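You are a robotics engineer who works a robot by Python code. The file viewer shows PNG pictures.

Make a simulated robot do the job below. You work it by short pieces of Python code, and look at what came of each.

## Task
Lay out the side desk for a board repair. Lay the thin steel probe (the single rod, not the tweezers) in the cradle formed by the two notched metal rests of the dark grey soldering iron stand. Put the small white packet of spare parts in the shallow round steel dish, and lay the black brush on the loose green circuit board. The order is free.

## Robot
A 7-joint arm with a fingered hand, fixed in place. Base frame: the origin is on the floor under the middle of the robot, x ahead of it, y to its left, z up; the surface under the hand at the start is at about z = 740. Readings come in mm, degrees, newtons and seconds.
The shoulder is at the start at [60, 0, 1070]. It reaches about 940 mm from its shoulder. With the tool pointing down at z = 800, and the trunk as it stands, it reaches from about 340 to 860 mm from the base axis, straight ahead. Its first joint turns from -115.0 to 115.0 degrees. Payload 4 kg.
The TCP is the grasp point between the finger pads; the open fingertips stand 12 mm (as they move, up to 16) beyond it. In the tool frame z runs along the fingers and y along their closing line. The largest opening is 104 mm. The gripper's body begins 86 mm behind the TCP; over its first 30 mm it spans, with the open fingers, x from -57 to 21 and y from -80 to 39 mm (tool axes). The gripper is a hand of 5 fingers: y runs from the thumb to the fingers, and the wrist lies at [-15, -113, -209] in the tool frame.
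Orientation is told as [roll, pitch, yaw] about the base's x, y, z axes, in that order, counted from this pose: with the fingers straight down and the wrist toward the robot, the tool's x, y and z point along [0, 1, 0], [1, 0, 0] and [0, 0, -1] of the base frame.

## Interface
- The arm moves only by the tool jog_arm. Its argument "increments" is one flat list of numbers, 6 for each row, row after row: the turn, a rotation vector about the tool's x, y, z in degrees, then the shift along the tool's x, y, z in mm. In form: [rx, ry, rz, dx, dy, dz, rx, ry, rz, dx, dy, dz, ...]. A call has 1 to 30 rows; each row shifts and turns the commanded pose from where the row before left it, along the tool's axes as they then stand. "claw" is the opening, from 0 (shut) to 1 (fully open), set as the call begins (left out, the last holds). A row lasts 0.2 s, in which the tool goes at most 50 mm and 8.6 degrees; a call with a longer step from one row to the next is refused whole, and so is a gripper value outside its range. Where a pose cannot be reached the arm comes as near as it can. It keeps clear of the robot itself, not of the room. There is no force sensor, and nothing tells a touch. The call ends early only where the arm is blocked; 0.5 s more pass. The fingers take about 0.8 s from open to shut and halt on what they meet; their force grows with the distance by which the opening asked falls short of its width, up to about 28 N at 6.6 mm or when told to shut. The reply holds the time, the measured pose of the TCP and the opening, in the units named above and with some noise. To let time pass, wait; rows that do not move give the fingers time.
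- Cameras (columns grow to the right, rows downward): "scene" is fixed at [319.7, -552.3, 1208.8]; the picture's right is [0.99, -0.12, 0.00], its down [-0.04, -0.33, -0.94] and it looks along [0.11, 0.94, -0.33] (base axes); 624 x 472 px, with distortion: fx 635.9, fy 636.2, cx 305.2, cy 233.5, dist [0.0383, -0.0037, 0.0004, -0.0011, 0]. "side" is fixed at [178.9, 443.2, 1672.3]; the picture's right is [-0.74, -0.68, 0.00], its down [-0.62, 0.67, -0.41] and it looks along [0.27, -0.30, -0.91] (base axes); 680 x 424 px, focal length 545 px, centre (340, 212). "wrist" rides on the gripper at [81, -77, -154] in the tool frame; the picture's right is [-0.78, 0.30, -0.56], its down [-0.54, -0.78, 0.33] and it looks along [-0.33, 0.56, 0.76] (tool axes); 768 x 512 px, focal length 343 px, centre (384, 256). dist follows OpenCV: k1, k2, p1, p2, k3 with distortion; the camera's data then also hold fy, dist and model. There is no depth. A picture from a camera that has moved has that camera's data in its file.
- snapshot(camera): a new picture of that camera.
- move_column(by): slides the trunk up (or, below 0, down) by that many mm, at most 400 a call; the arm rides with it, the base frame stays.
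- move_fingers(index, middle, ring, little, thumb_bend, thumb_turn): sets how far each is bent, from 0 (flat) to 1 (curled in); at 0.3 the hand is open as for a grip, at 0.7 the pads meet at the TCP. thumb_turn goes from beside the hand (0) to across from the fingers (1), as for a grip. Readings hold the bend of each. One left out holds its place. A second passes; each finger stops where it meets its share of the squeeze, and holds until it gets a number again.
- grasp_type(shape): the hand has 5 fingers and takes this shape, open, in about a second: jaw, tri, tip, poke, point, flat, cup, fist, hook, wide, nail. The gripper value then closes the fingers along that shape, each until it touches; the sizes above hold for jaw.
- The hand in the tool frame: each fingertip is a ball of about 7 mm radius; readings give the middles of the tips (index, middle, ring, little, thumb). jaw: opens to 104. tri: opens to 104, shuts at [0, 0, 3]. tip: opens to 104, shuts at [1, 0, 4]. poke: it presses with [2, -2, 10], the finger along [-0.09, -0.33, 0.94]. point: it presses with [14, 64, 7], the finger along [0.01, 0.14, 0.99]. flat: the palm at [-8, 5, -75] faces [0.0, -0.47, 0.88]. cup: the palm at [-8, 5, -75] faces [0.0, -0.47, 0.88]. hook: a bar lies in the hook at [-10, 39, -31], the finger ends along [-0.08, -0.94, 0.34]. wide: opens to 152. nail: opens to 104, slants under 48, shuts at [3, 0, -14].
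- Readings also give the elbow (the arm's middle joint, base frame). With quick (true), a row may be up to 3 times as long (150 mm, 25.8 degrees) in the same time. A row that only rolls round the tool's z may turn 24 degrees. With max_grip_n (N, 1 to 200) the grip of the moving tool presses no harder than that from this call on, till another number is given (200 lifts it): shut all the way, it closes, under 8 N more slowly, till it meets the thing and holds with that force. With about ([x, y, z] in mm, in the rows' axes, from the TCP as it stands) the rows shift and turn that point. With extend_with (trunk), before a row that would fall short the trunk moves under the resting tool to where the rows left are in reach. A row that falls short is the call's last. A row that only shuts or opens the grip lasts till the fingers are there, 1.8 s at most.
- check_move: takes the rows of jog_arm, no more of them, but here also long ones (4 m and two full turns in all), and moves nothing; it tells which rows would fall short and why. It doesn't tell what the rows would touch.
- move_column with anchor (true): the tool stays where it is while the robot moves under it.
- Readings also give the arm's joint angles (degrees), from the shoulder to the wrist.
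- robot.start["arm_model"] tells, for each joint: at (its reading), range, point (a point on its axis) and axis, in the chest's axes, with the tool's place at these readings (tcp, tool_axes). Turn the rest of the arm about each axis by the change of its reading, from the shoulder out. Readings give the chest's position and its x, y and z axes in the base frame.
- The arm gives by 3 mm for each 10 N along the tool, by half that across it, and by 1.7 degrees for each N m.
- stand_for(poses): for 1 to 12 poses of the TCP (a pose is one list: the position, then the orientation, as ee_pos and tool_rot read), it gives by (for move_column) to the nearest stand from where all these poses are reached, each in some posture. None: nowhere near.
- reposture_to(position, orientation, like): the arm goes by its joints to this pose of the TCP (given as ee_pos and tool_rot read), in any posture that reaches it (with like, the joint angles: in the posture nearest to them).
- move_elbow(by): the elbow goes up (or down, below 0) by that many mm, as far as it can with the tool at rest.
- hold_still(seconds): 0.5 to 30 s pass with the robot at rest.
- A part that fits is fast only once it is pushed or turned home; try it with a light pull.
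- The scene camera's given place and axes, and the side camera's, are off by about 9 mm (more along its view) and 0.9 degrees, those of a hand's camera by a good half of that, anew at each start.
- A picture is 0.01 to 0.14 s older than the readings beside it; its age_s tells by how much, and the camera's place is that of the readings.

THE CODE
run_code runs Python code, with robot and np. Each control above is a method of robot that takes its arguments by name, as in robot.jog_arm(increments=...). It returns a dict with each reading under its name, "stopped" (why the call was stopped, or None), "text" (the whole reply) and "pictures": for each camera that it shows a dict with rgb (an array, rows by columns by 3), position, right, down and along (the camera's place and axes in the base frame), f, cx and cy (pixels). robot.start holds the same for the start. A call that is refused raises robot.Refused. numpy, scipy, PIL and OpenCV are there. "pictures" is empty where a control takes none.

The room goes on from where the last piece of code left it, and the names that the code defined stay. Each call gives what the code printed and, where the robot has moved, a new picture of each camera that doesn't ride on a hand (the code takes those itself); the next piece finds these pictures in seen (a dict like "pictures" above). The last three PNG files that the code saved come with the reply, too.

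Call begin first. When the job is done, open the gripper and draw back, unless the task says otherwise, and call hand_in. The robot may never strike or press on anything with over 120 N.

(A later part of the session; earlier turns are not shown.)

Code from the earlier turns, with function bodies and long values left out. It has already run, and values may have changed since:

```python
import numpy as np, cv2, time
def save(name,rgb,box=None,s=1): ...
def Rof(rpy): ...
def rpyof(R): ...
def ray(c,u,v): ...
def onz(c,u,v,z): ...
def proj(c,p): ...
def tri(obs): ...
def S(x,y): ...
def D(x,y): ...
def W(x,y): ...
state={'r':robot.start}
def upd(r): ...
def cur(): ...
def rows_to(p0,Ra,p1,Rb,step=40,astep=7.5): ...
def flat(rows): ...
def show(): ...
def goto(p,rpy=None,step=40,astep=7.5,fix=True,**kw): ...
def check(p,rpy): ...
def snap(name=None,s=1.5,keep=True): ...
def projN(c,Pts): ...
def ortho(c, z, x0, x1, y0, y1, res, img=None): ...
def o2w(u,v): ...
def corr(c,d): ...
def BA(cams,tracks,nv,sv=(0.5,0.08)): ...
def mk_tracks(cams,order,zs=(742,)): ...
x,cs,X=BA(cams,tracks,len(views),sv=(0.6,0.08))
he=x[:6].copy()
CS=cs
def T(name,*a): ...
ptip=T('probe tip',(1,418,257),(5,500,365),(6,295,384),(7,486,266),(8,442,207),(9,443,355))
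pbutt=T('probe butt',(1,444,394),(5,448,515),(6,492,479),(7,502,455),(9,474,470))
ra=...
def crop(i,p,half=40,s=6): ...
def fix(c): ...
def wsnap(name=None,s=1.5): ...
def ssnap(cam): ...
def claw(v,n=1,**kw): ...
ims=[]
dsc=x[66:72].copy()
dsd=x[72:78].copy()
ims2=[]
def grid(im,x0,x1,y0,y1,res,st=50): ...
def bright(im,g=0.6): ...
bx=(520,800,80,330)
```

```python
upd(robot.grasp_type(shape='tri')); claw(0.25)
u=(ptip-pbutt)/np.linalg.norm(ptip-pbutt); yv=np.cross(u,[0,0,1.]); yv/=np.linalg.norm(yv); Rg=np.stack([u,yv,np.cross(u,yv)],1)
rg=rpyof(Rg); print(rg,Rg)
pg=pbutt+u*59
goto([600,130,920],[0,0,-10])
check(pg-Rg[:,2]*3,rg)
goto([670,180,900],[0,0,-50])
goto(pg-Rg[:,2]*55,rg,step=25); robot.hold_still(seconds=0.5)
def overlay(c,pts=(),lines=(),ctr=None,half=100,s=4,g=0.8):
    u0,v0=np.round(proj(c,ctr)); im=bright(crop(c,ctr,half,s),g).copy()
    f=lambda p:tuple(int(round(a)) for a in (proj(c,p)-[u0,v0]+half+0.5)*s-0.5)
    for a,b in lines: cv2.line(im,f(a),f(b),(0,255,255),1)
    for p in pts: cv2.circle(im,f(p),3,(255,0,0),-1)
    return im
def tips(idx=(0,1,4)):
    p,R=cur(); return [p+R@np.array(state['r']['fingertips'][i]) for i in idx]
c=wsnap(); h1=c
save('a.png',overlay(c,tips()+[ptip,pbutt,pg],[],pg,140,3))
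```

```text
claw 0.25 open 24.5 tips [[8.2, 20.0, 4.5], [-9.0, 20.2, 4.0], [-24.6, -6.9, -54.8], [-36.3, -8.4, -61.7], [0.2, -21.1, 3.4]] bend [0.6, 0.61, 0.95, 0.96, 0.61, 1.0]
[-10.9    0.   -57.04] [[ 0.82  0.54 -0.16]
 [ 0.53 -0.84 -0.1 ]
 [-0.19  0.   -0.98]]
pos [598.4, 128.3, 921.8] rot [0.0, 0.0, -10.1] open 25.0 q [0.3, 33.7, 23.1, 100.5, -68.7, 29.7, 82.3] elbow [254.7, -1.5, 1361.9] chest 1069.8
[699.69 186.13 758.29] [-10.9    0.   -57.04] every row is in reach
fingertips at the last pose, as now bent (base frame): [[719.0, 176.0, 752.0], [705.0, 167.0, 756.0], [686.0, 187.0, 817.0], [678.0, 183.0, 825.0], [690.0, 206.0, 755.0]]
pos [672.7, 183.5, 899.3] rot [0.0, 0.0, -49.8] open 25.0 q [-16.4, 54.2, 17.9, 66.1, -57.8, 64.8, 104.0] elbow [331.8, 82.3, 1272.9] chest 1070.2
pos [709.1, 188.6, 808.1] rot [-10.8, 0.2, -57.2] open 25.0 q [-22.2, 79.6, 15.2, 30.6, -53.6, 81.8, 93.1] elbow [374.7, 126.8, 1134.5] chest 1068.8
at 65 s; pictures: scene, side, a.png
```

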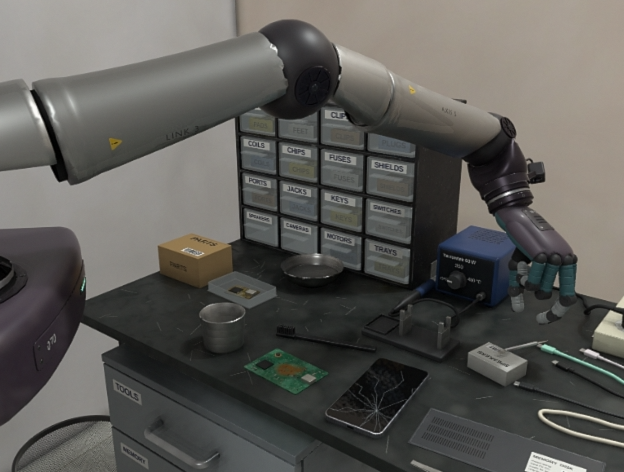

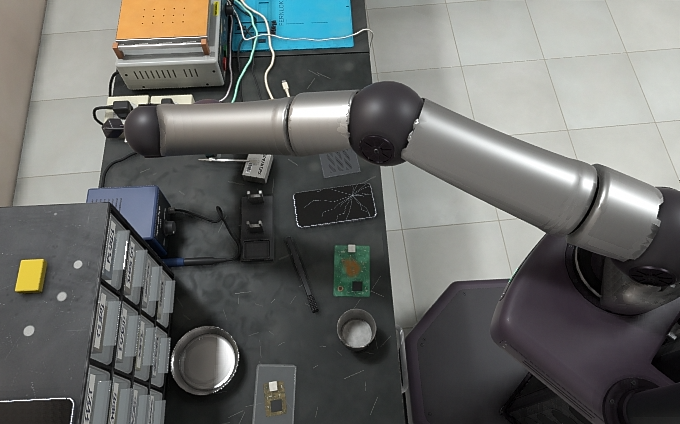

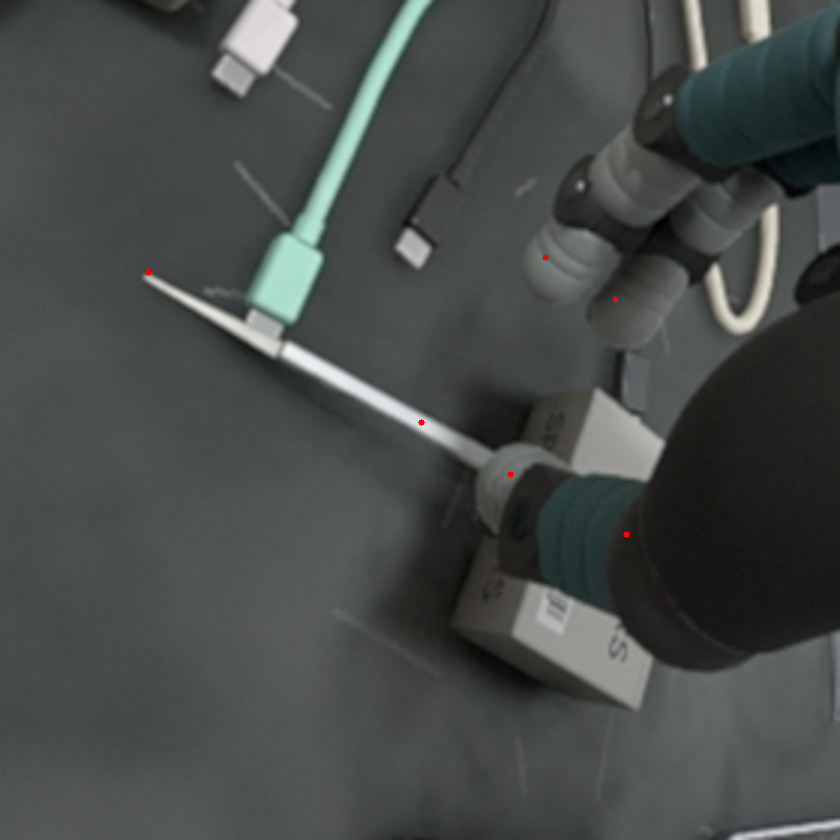

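```python
upd(robot.move_column(by=-70,anchor=True)); show()
def meas(n=4):
    ps=[];rs=[]
    for i in range(n):
        r=upd(robot.jog_arm(increments=[0.]*6)); ps.append(r['ee_pos']); rs.append(r['tool_rot'])
    r=dict(r); r['ee_pos']=np.mean(ps,0).round(2); r['tool_rot']=np.mean(rs,0).round(2); state['r']=r
    print('meas',r['ee_pos'],r['tool_rot'],'sd',np.std(ps,0))
meas()
goto(pg-Rg[:,2]*20,rg,step=10); meas(); print('target',pg-Rg[:,2]*20)
c=wsnap(); h2=c
save('a.png',overlay(c,tips()+[ptip,pbutt,pg],[],pg,120,4))
s=ssnap('scene'); save('b.png',overlay(s,tips()+[ptip,pbutt,pg],[],pg,60,8))
```

```text
pos [709.2, 188.9, 808.2] rot [-10.8, 0.2, -57.1] open 25.0 q [-21.3, 73.3, 17.9, 31.5, -54.9, 86.6, 90.1] elbow [367.9, 123.0, 1101.5] chest 1000.6
meas [709.2  189.   807.95] [-10.8   0.2 -57.1] sd [0.   0.   0.17]
pos [701.4, 188.5, 775.5] rot [-10.8, 0.2, -57.1] open 25.0 q [-21.1, 74.2, 17.2, 35.4, -54.8, 83.2, 93.3] elbow [374.4, 121.1, 1094.0] chest 1000.6
meas [701.5  188.73 775.42] [-10.8   0.2 -57.1] sd [0.   0.04 0.04]
target [702.38 187.88 774.98]
at 71 s; pictures: scene, side, a.png, b.png
```

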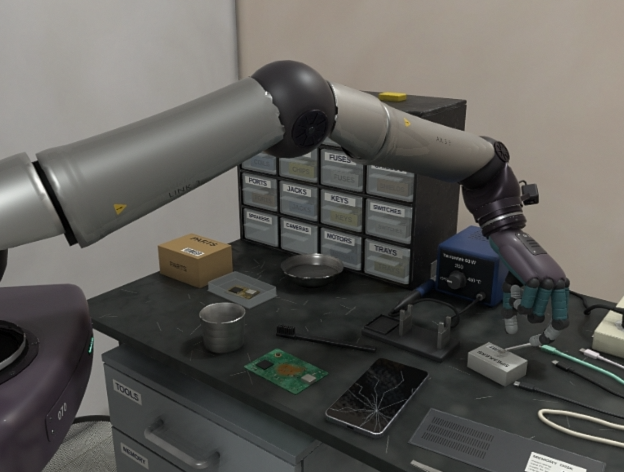

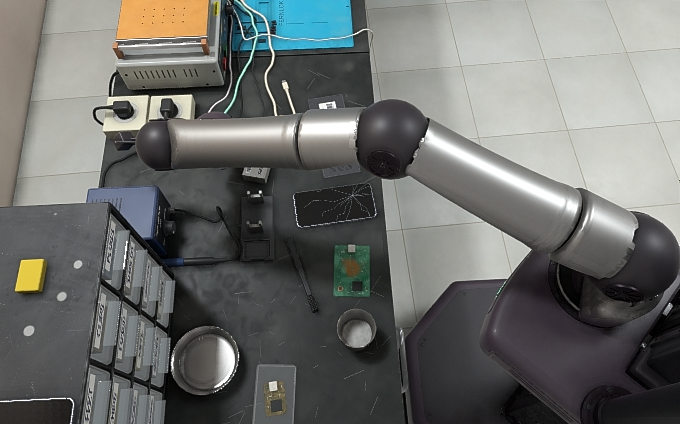

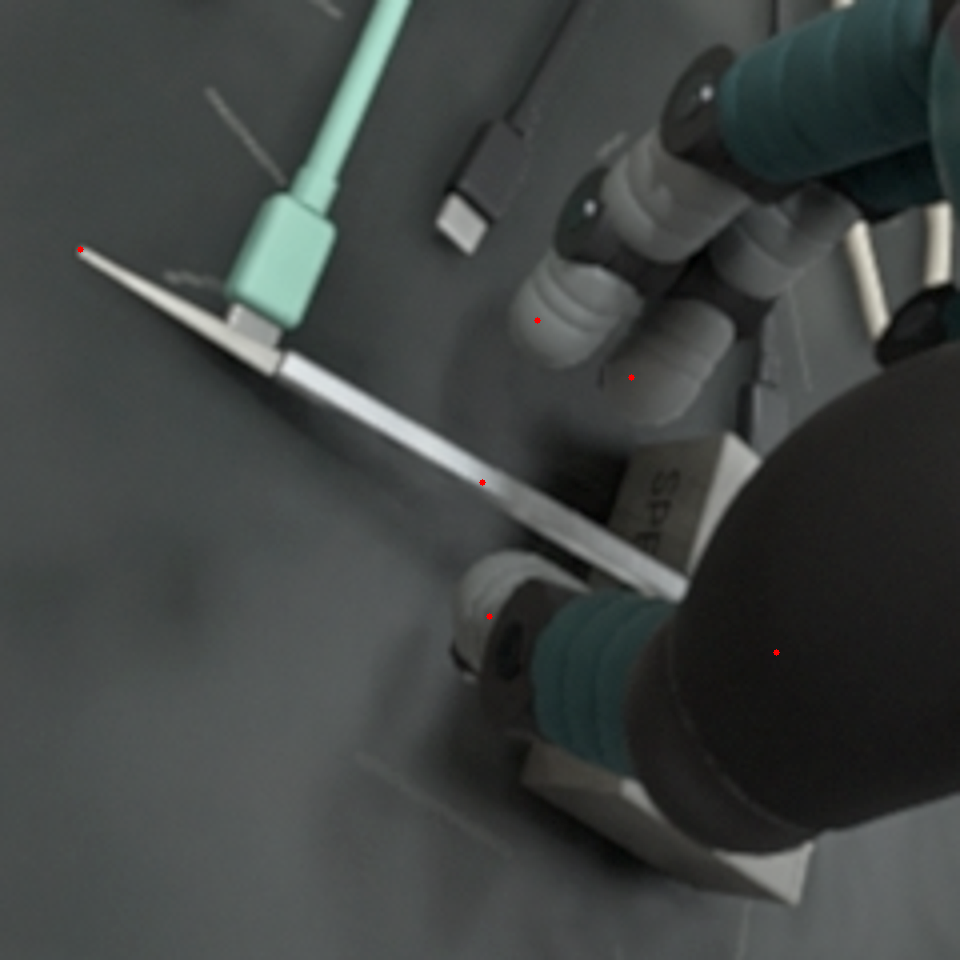

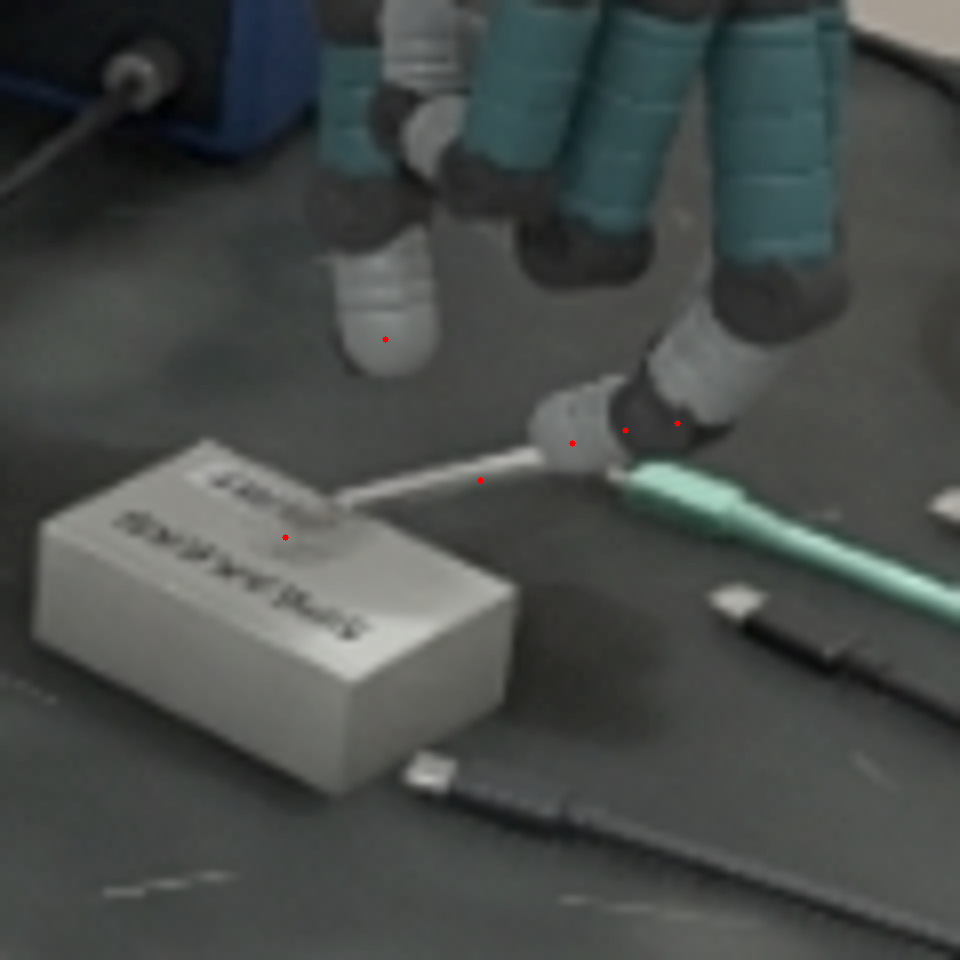

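```python
tg=pg-Rg[:,2]*1.5+[0,0,0.3]
goto(tg,rg,step=5); meas(1); print('target',tg)
p,R=cur(); print('rod in tool',R.T@(pg-p))
claw(0.14)
c=wsnap(); h3=c
save('a.png',overlay(c,tips()+[ptip,pbutt,pg],[],pg,120,4))
s=ssnap('scene'); save('b.png',overlay(s,tips()+[ptip,pbutt,pg],[],pg,60,8))
```

```text
pos [697.9, 186.4, 757.1] rot [-11.2, -0.2, -57.1] open 25.0 q [-21.3, 75.7, 16.5, 35.6, -54.9, 82.1, 94.3] elbow [375.8, 124.2, 1088.6] chest 1000.6
meas [698.  186.4 757.1] [-11.1  -0.2 -57.1] sd [0. 0. 0.]
target [699.45 185.98 757.12]
rod in tool [1.03 1.14 1.59]
claw 0.14 open 14.5 tips [[7.7, 14.3, 4.1], [-9.2, 15.8, 2.9], [-24.6, -6.9, -54.8], [-36.3, -8.4, -61.7], [-0.1, -13.9, 2.9]] bend [0.64, 0.65, 0.95, 0.96, 0.65, 1.0]
at 73 s; pictures: scene, side, a.png, b.png
```

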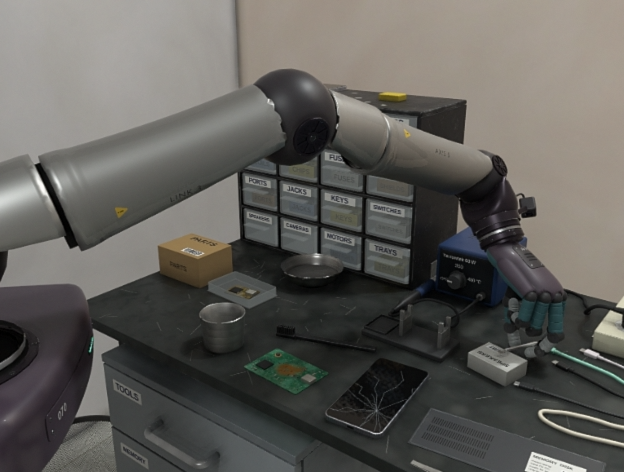

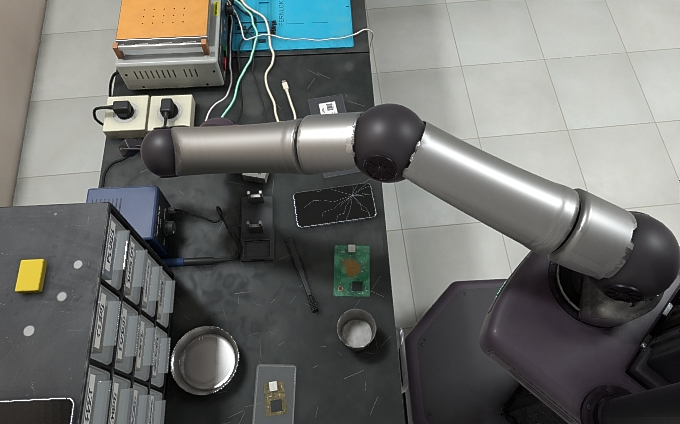

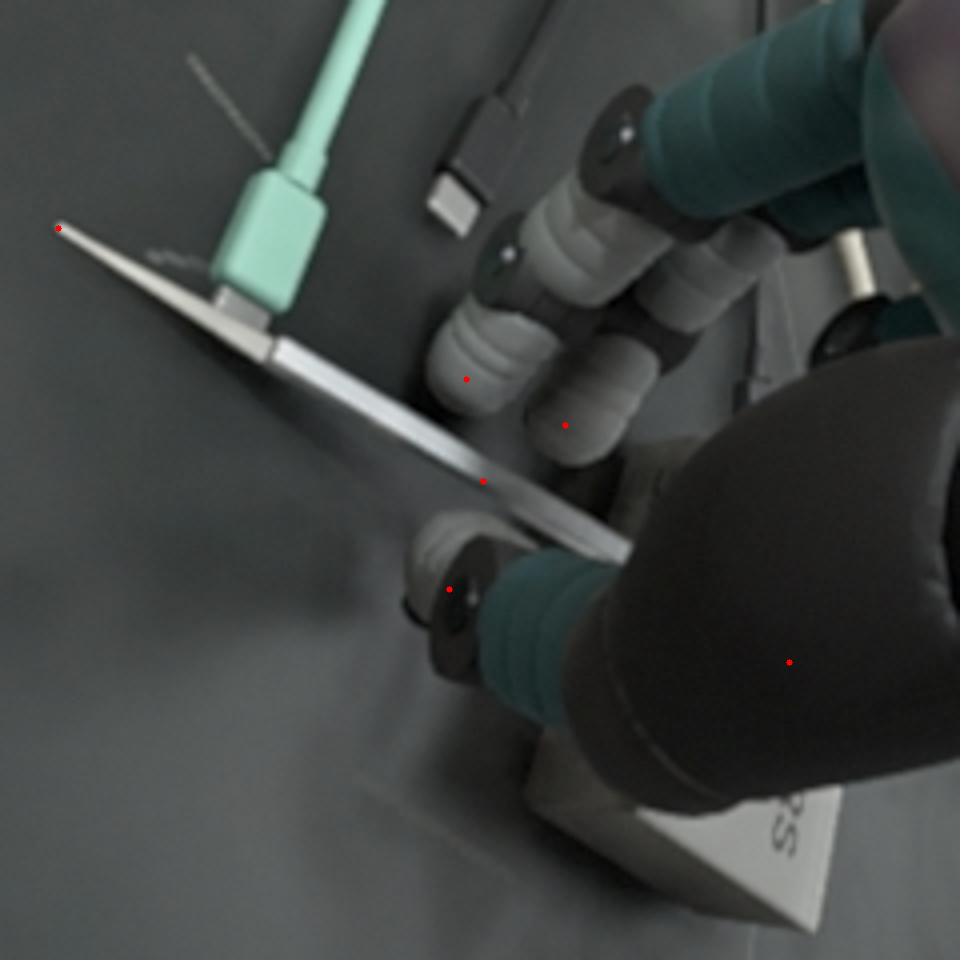

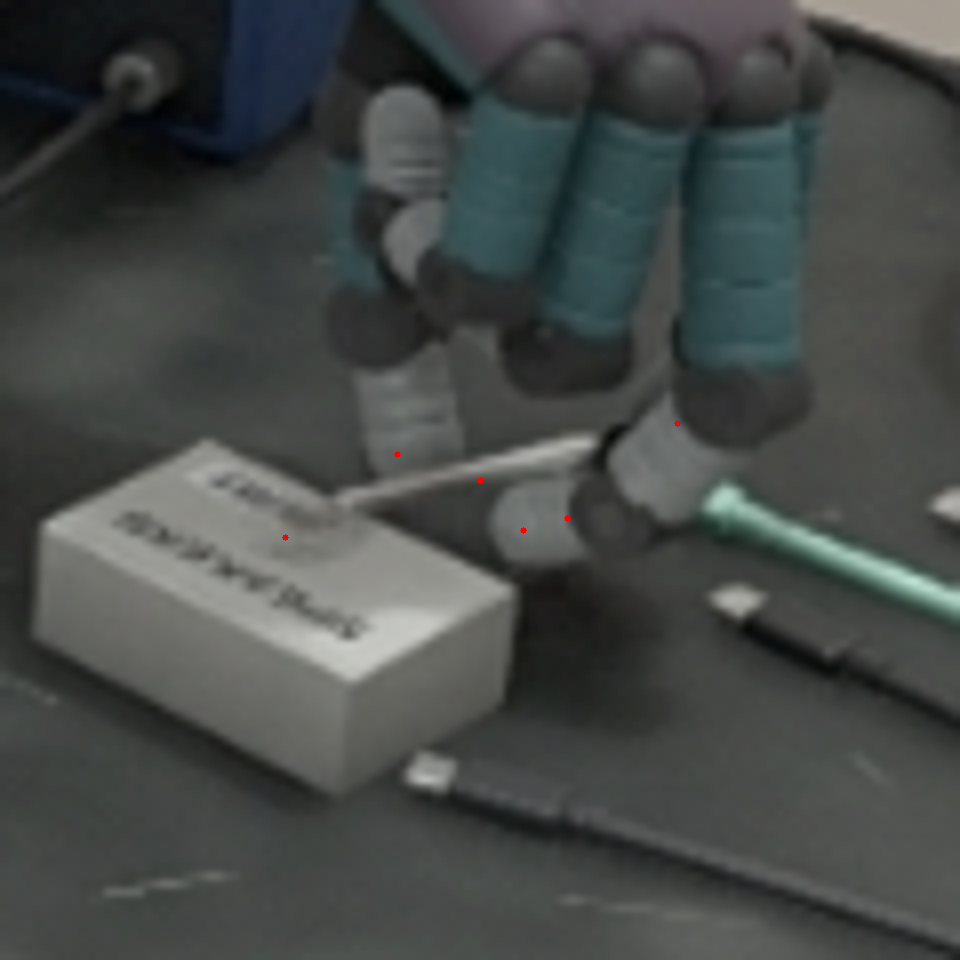

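```python
upd(robot.jog_arm(increments=[0,0,0,0,0.8,-1.2])); show()
claw(0.0,n=3,max_grip_n=6)
c=wsnap(); h4=c
save('a.png',overlay(c,tips()+[ptip,pbutt,pg],[],pg,120,4))
s=ssnap('scene'); save('b.png',overlay(s,tips()+[ptip,pbutt,pg],[],pg,60,8))
```

```text
pos [698.8, 185.9, 758.6] rot [-11.1, -0.2, -57.1] open 13.9 q [-21.2, 75.4, 16.5, 36.0, -54.9, 82.0, 94.4] elbow [377.7, 120.8, 1086.4] chest 1000.6
claw 0.0 open 0.0 tips [[9.1, 6.0, 4.0], [-9.4, 6.8, 4.5], [-24.1, -7.7, -61.4], [-35.9, -7.9, -67.9], [0.2, -7.8, 3.1]] bend [0.7, 0.7, 0.99, 1.0, 0.7, 1.0]
at 76 s; pictures: scene, side, a.png, b.png
```

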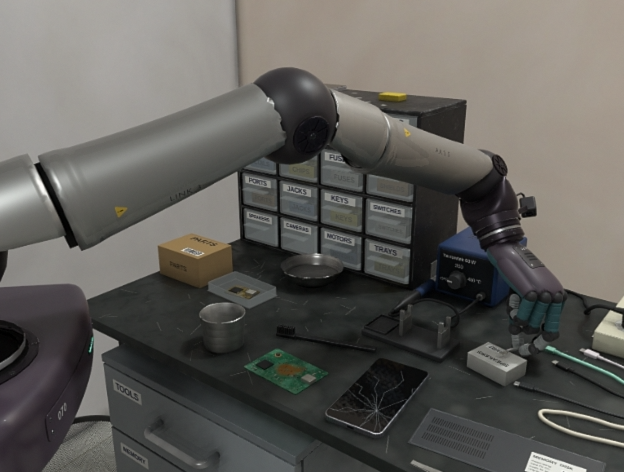

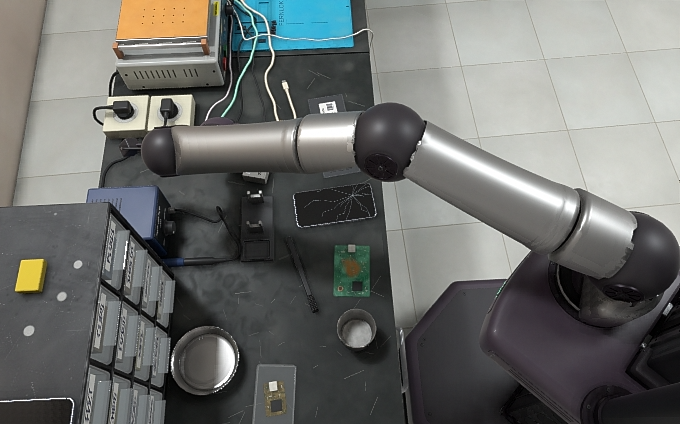

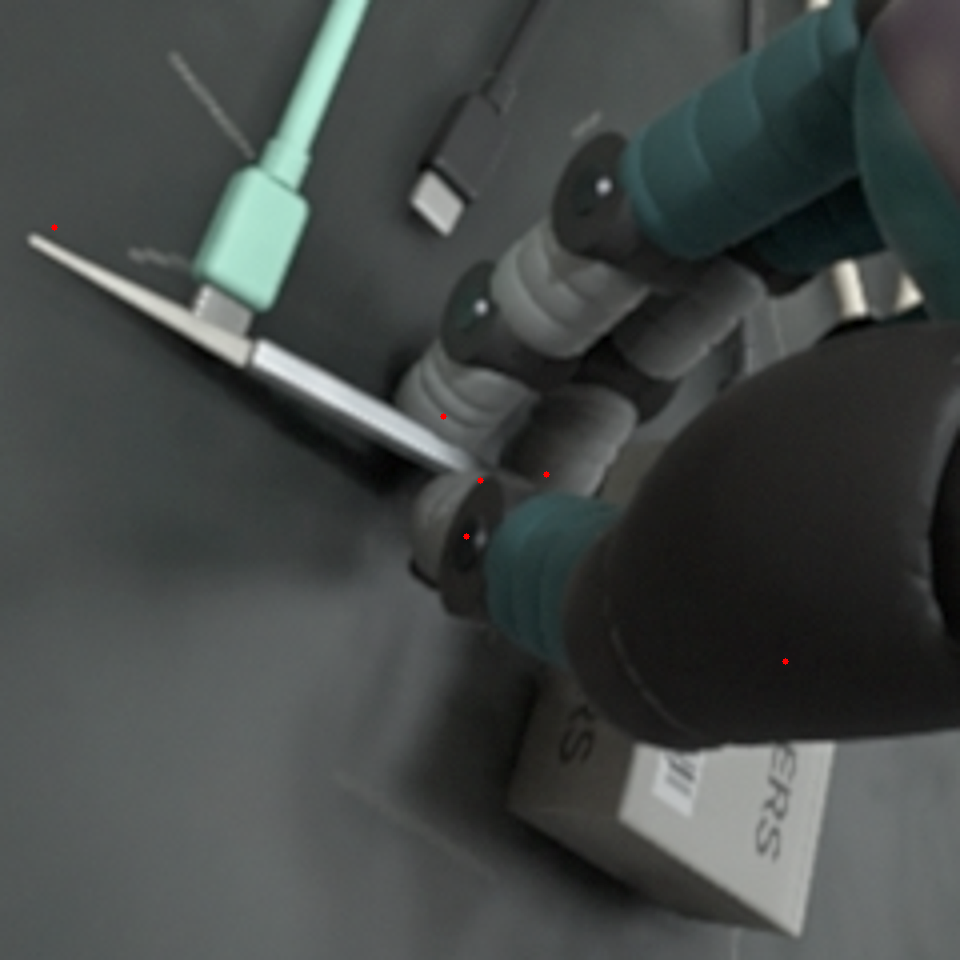

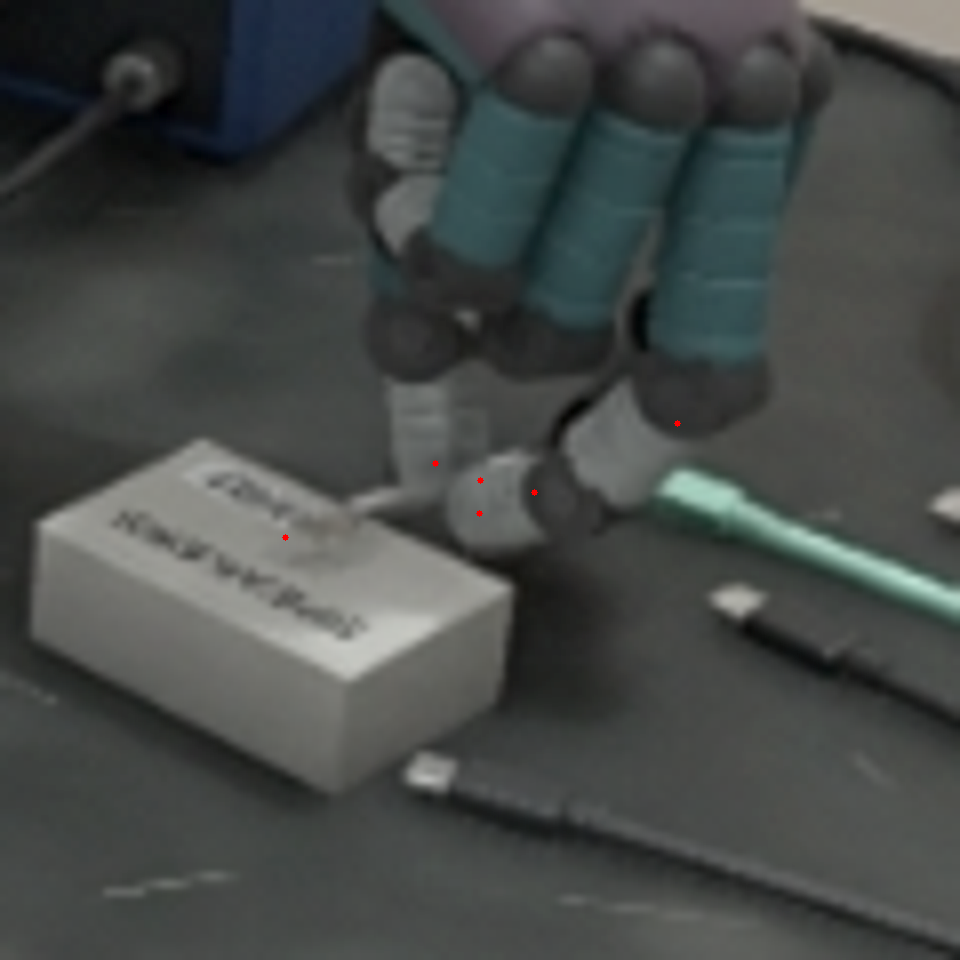

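```python
p,R=cur(); goto(p+[0,0,8],None,step=3)
c=wsnap(); h5=c
save('a.png',overlay(c,tips(),[],cur()[0],120,4))
s=ssnap('scene'); save('b.png',overlay(s,tips(),[],pg,60,8)); print(state['r']['fingertips'])
```

```text
pos [698.1, 185.6, 765.8] rot [-11.1, -0.2, -57.1] open 0.0 q [-21.2, 74.7, 16.5, 36.1, -54.7, 82.4, 94.1] elbow [375.4, 122.3, 1093.3] chest 1000.6
[[9.1, 6.0, 4.0], [-9.4, 6.8, 4.5], [-25.3, -5.6, -65.0], [-36.4, -5.5, -70.3], [0.2, -7.8, 3.1]]
at 77 s; pictures: scene, side, a.png, b.png
```

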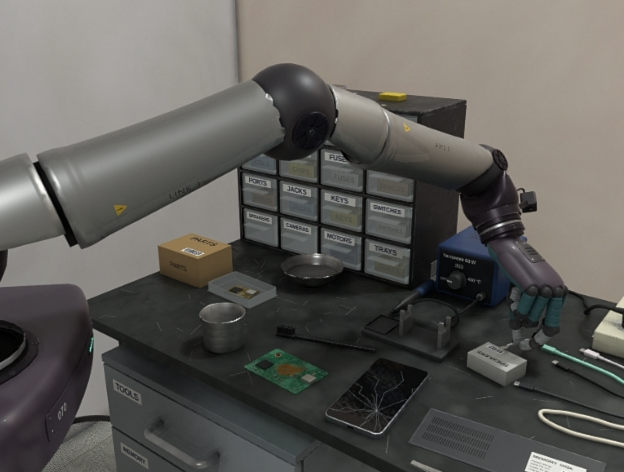

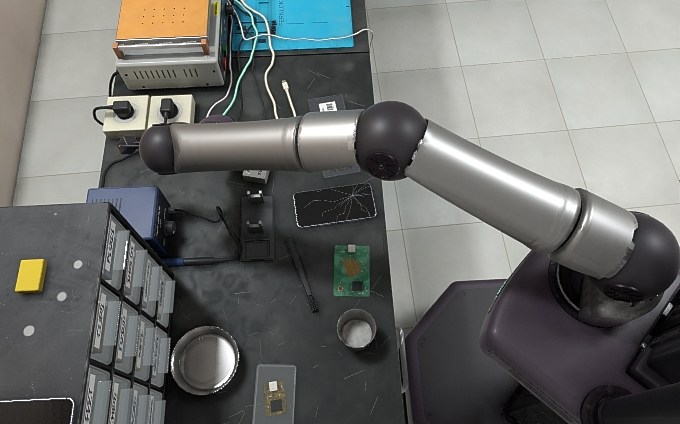

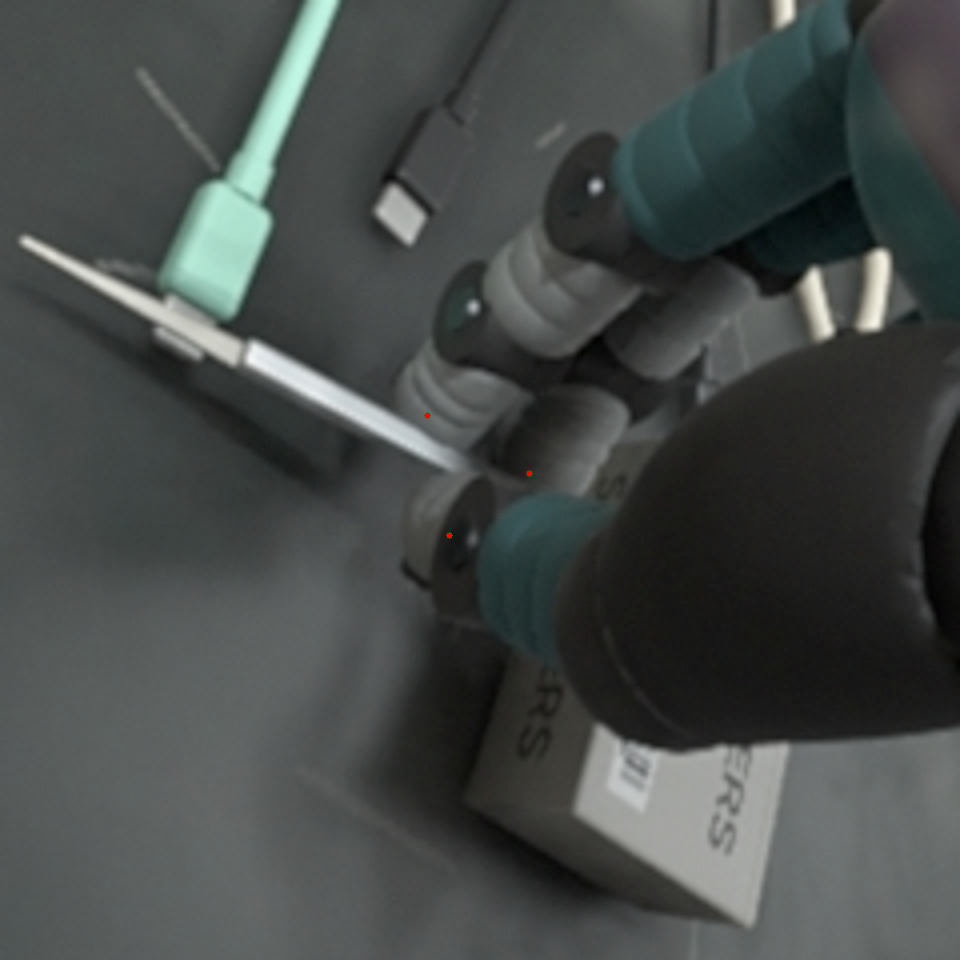

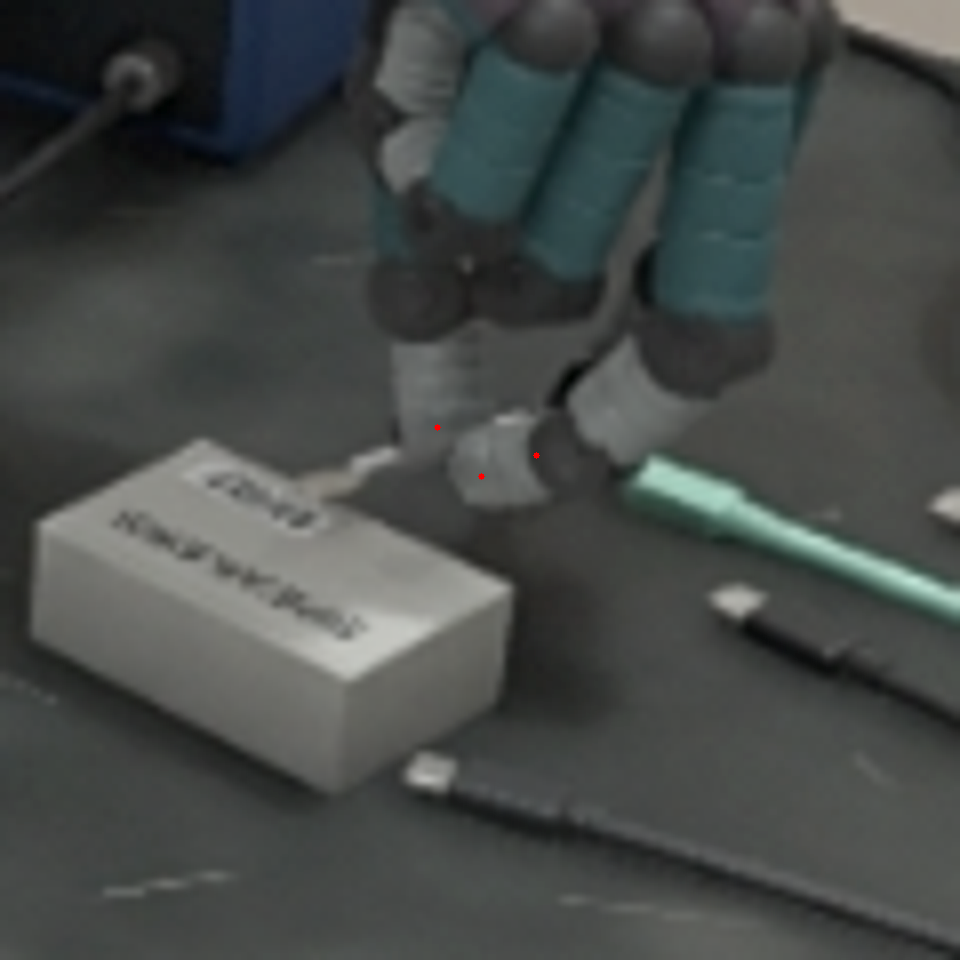

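```python
p,R=cur(); goto(p+[-5,-3,65],None,step=8)
goto([630,195,835],[0,0,-10],step=10,astep=3)
c=wsnap(); print(state['r']['fingertips']); i1=overlay(c,tips(),[],cur()[0],120,3)
save('c.png',i1)
```

```text
pos [694.2, 184.2, 831.9] rot [-11.1, -0.2, -57.1] open 0.0 q [-21.0, 67.8, 16.2, 38.5, -53.1, 85.9, 91.2] elbow [361.5, 117.3, 1133.7] chest 1000.6
pos [630.2, 194.2, 835.2] rot [-0.1, -0.3, -9.9] open 0.0 q [-7.4, 42.1, 23.0, 89.6, -69.1, 35.6, 84.3] elbow [294.3, 29.6, 1260.6] chest 999.6
[[9.1, 6.0, 4.0], [-9.4, 6.8, 4.5], [-25.4, -3.8, -65.7], [-36.4, -5.5, -70.3], [0.2, -8.1, 2.8]]
at 83 s; pictures: scene, side, c.png
```

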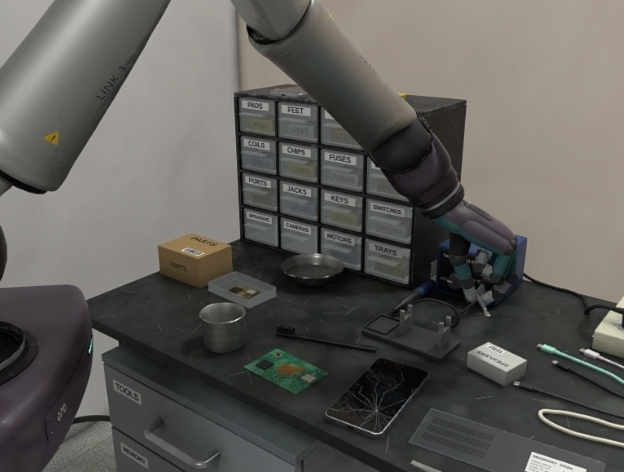

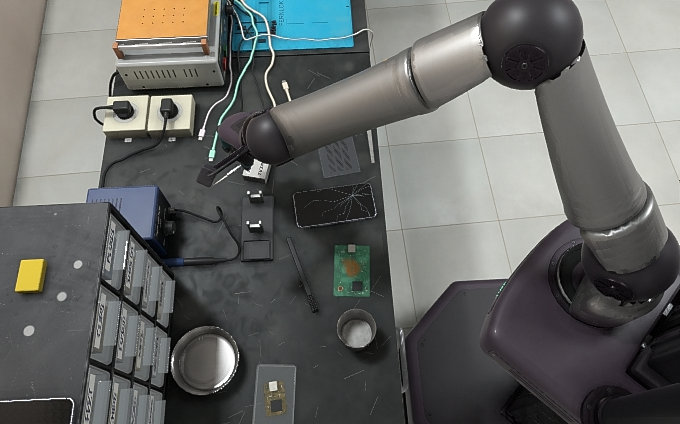

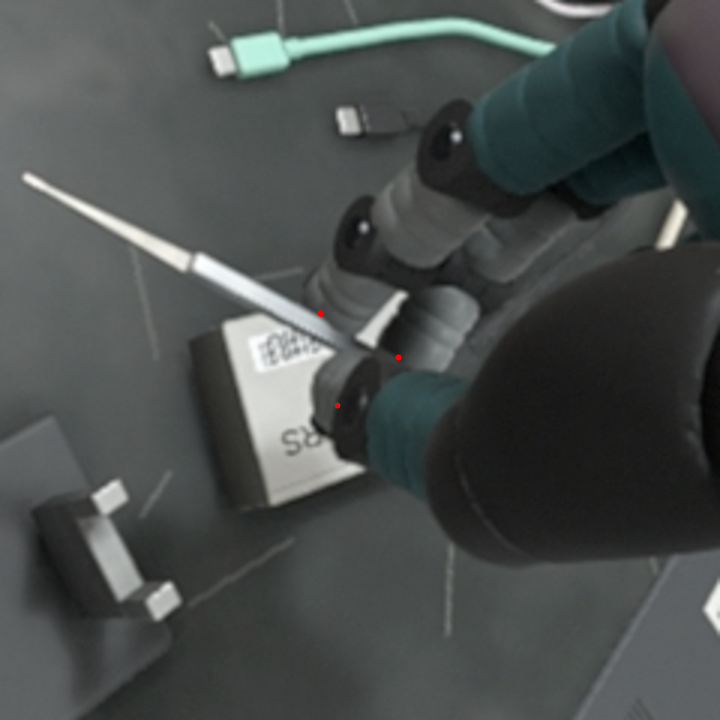

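```python
cA=(ra[0]+ra[1])/2; cB=(ra[2]+ra[3])/2; cm=(cA+cB)/2; print(cA,cB,cm)
check([cm[0],cm[1],783],[0,0,45])
goto([cm[0],cm[1],820],[0,0,45.2],step=10,astep=3); upd(robot.hold_still(seconds=0.5))
c=wsnap(); p,R=cur(); k1=c
ends=[p+R@np.array([66,0,2]),p+R@np.array([-58,0,2])]
save('a.png',overlay(c,ends+ra,[],p,150,3))
s=ssnap('scene'); save('b.png',overlay(s,ends+ra,[],p,60,8))
d=ssnap('side'); save('c.png',overlay(d,ends+ra,[],p,60,8))
```

```text
[552.8  252.3  790.55] [595.4  210.05 790.  ] [574.1  231.18 790.27]
[np.float64(574.0999999999999), np.float64(231.175), 783] [0, 0, 45] every row is in reach
fingertips at the last pose, as now bent (base frame): [[572.0, 241.0, 779.0], [585.0, 229.0, 779.0], [589.0, 210.0, 848.0], [597.0, 200.0, 854.0], [567.0, 225.0, 780.0]]
pos [574.0, 231.2, 820.2] rot [0.0, 0.1, 45.2] open 0.0 q [20.7, 52.7, 55.4, 96.8, -61.8, 22.2, 16.7] elbow [318.9, -98.7, 1212.6] chest 999.9
at 88 s; pictures: scene, side, a.png, b.png, c.png
```

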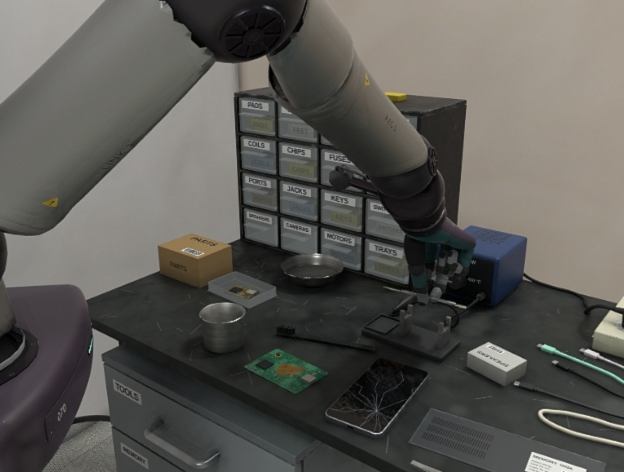

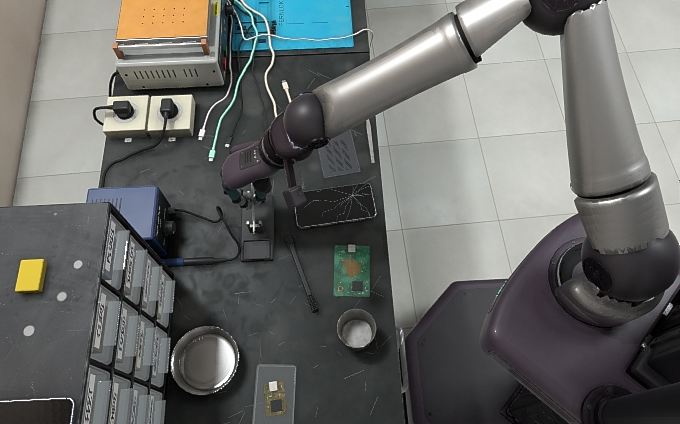

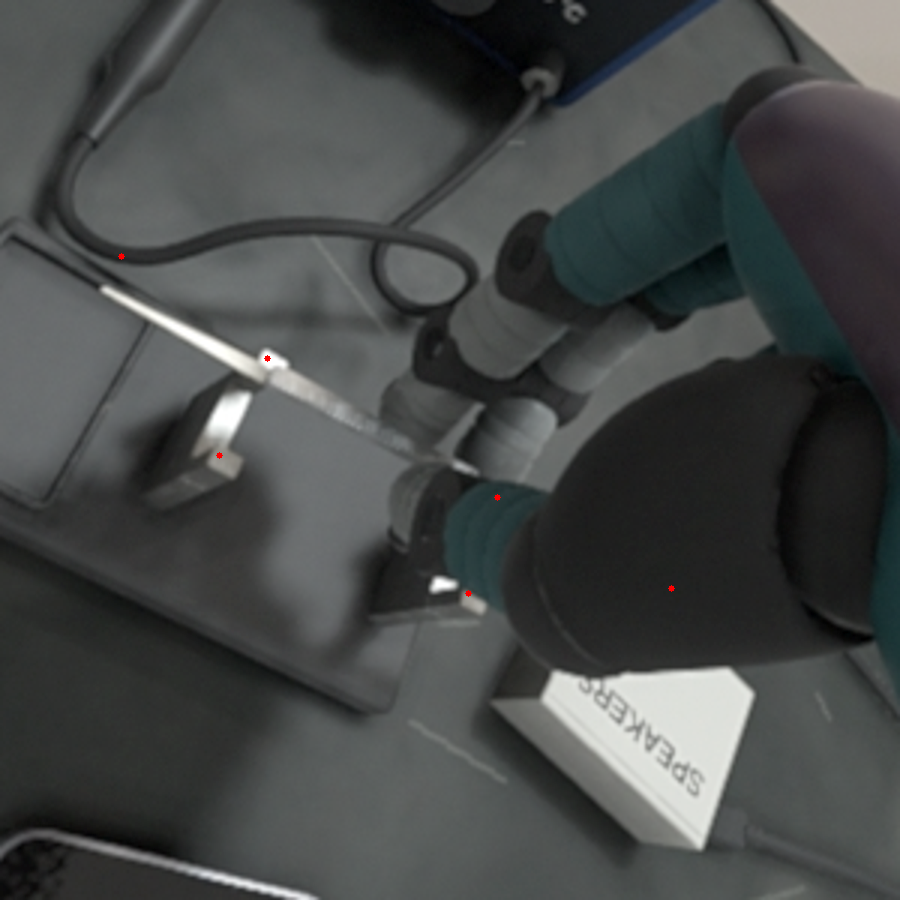

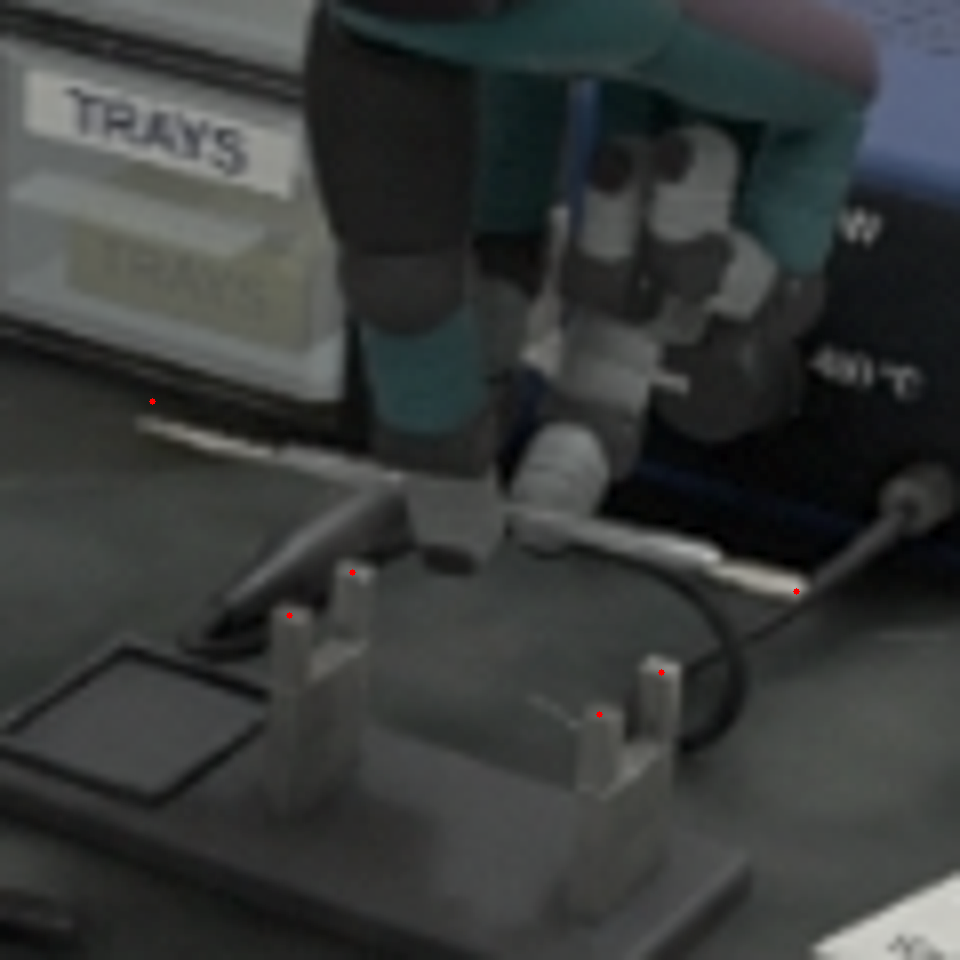

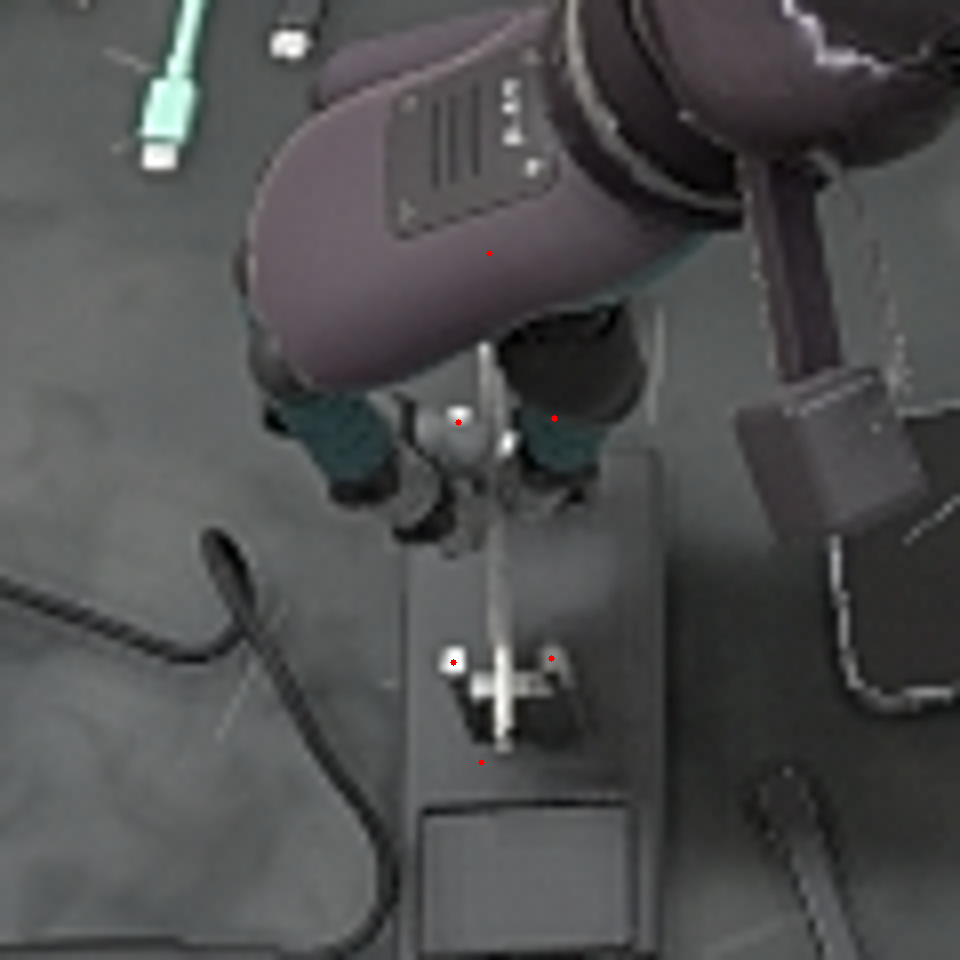

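```python
def unc(c,ctr,half,s_,x_,y_):
    u0,v0=np.round(proj(c,ctr)); return (c,(x_+0.5)/s_-0.5-half+u0,(y_+0.5)/s_-0.5-half+v0)
tp,e=tri([unc(c,p,150,3,100,287),unc(s,p,60,8,135,422),unc(d,p,60,8,505,752)]); print(tp,e,R.T@(tp-p))
jn,e=tri([unc(c,p,150,3,268,375),unc(s,p,60,8,277,455),unc(d,p,60,8,501,645)]); print(jn,e,R.T@(jn-p))
# butt: on the scene ray, 124 mm from the tip
o,dv=ray(*unc(s,p,60,8,806,588)); ts=np.linspace(700,1100,4001); Q=o+ts[:,None]*dv; L=np.linalg.norm(Q-tp,axis=1)
for t in np.arange(900,960,5.): q=o+t*dv; print(t,R.T@(q-p),np.linalg.norm(q-tp))
for nm,a in [('floorA',[unc(c,p,150,3,228,420),unc(s,p,60,8,333,660),unc(d,p,60,8,510,686)]),('floorB',[unc(s,p,60,8,638,768),unc(d,p,60,8,510,443)])]: print(nm,tri(a))
```

```text
[523.8 273.  817. ] [array([1.9, 0.9]), array([ 0.5, -0.4]), array([0.4, 0.9])] [65.21 -5.71  3.12]
[544.8 254.4 817. ] [array([-2.7, -1.7]), array([0.4, 0.1]), array([ 0.2, -0.7])] [37.2  -4.11  3.07]
900.0 [-51.2   20.33  11.64] 119.58559853855327
905.0 [-49.47  24.48  13.82] 119.067978205166
910.0 [-47.74  28.63  16.  ] 118.75879542125611
915.0 [-46.02  32.79  18.19] 118.65967952910374
920.0 [-44.29  36.94  20.37] 118.77115643956427
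925.0 [-42.56  41.1   22.55] 119.09263477660289
930.0 [-40.84  45.25  24.73] 119.62242145214735
935.0 [-39.11  49.4   26.91] 120.3577657241817
940.0 [-37.38  53.56  29.1 ] 121.29492910323533
945.0 [-35.66  57.71  31.28] 122.42927706313033
950.0 [-33.93  61.87  33.46] 123.75538751198903
955.0 [-32.2   66.02  35.64] 125.26717045692558
floorA (array([554.6, 252.2, 776.7]), [array([-1.1, -0.3]), array([-0.7,  0.4]), array([-0.5, -0.8])])
floorB (array([597.5, 209.8, 775.5]), [array([-0.1,  0. ]), array([-0. , -0.1])])
at 88 s; pictures: none, as the robot has not moved
```

```python
Rt=Rof([0,0,40.8]); tg=np.array([574.6,231.0,781.7])-Rt@[1.5,-0.9,0]
goto(tg+[0,0,18],[0,0,40.8],step=6,astep=2)
goto(tg+[0,0,4],[0,0,40.8],step=4); upd(robot.hold_still(seconds=0.5)); print(tg)
c=wsnap(); p,R=cur()
ends=[p+R@np.array([65.2,-5.7,3]),p+R@np.array([-58,3.7,3])]
save('a.png',overlay(c,ends+ra,[],p,130,3))
s=ssnap('scene'); save('b.png',overlay(s,ends+ra,[],p,55,8))
d=ssnap('side'); save('c.png',overlay(d,ends+ra,[],p,45,8))
```

```text
pos [576.5, 230.6, 799.3] rot [-0.1, 0.0, 40.7] open 0.0 q [14.9, 50.3, 46.5, 97.6, -65.5, 16.6, 27.4] elbow [317.8, -72.2, 1218.7] chest 999.9
pos [576.8, 229.6, 786.8] rot [-0.2, 0.0, 40.7] open 0.0 q [14.0, 51.5, 44.9, 97.8, -69.6, 15.2, 31.1] elbow [324.6, -65.4, 1219.1] chest 1000.1
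[576.26 230.45 781.7 ]
at 91 s; pictures: scene, side, a.png, b.png, c.png
```

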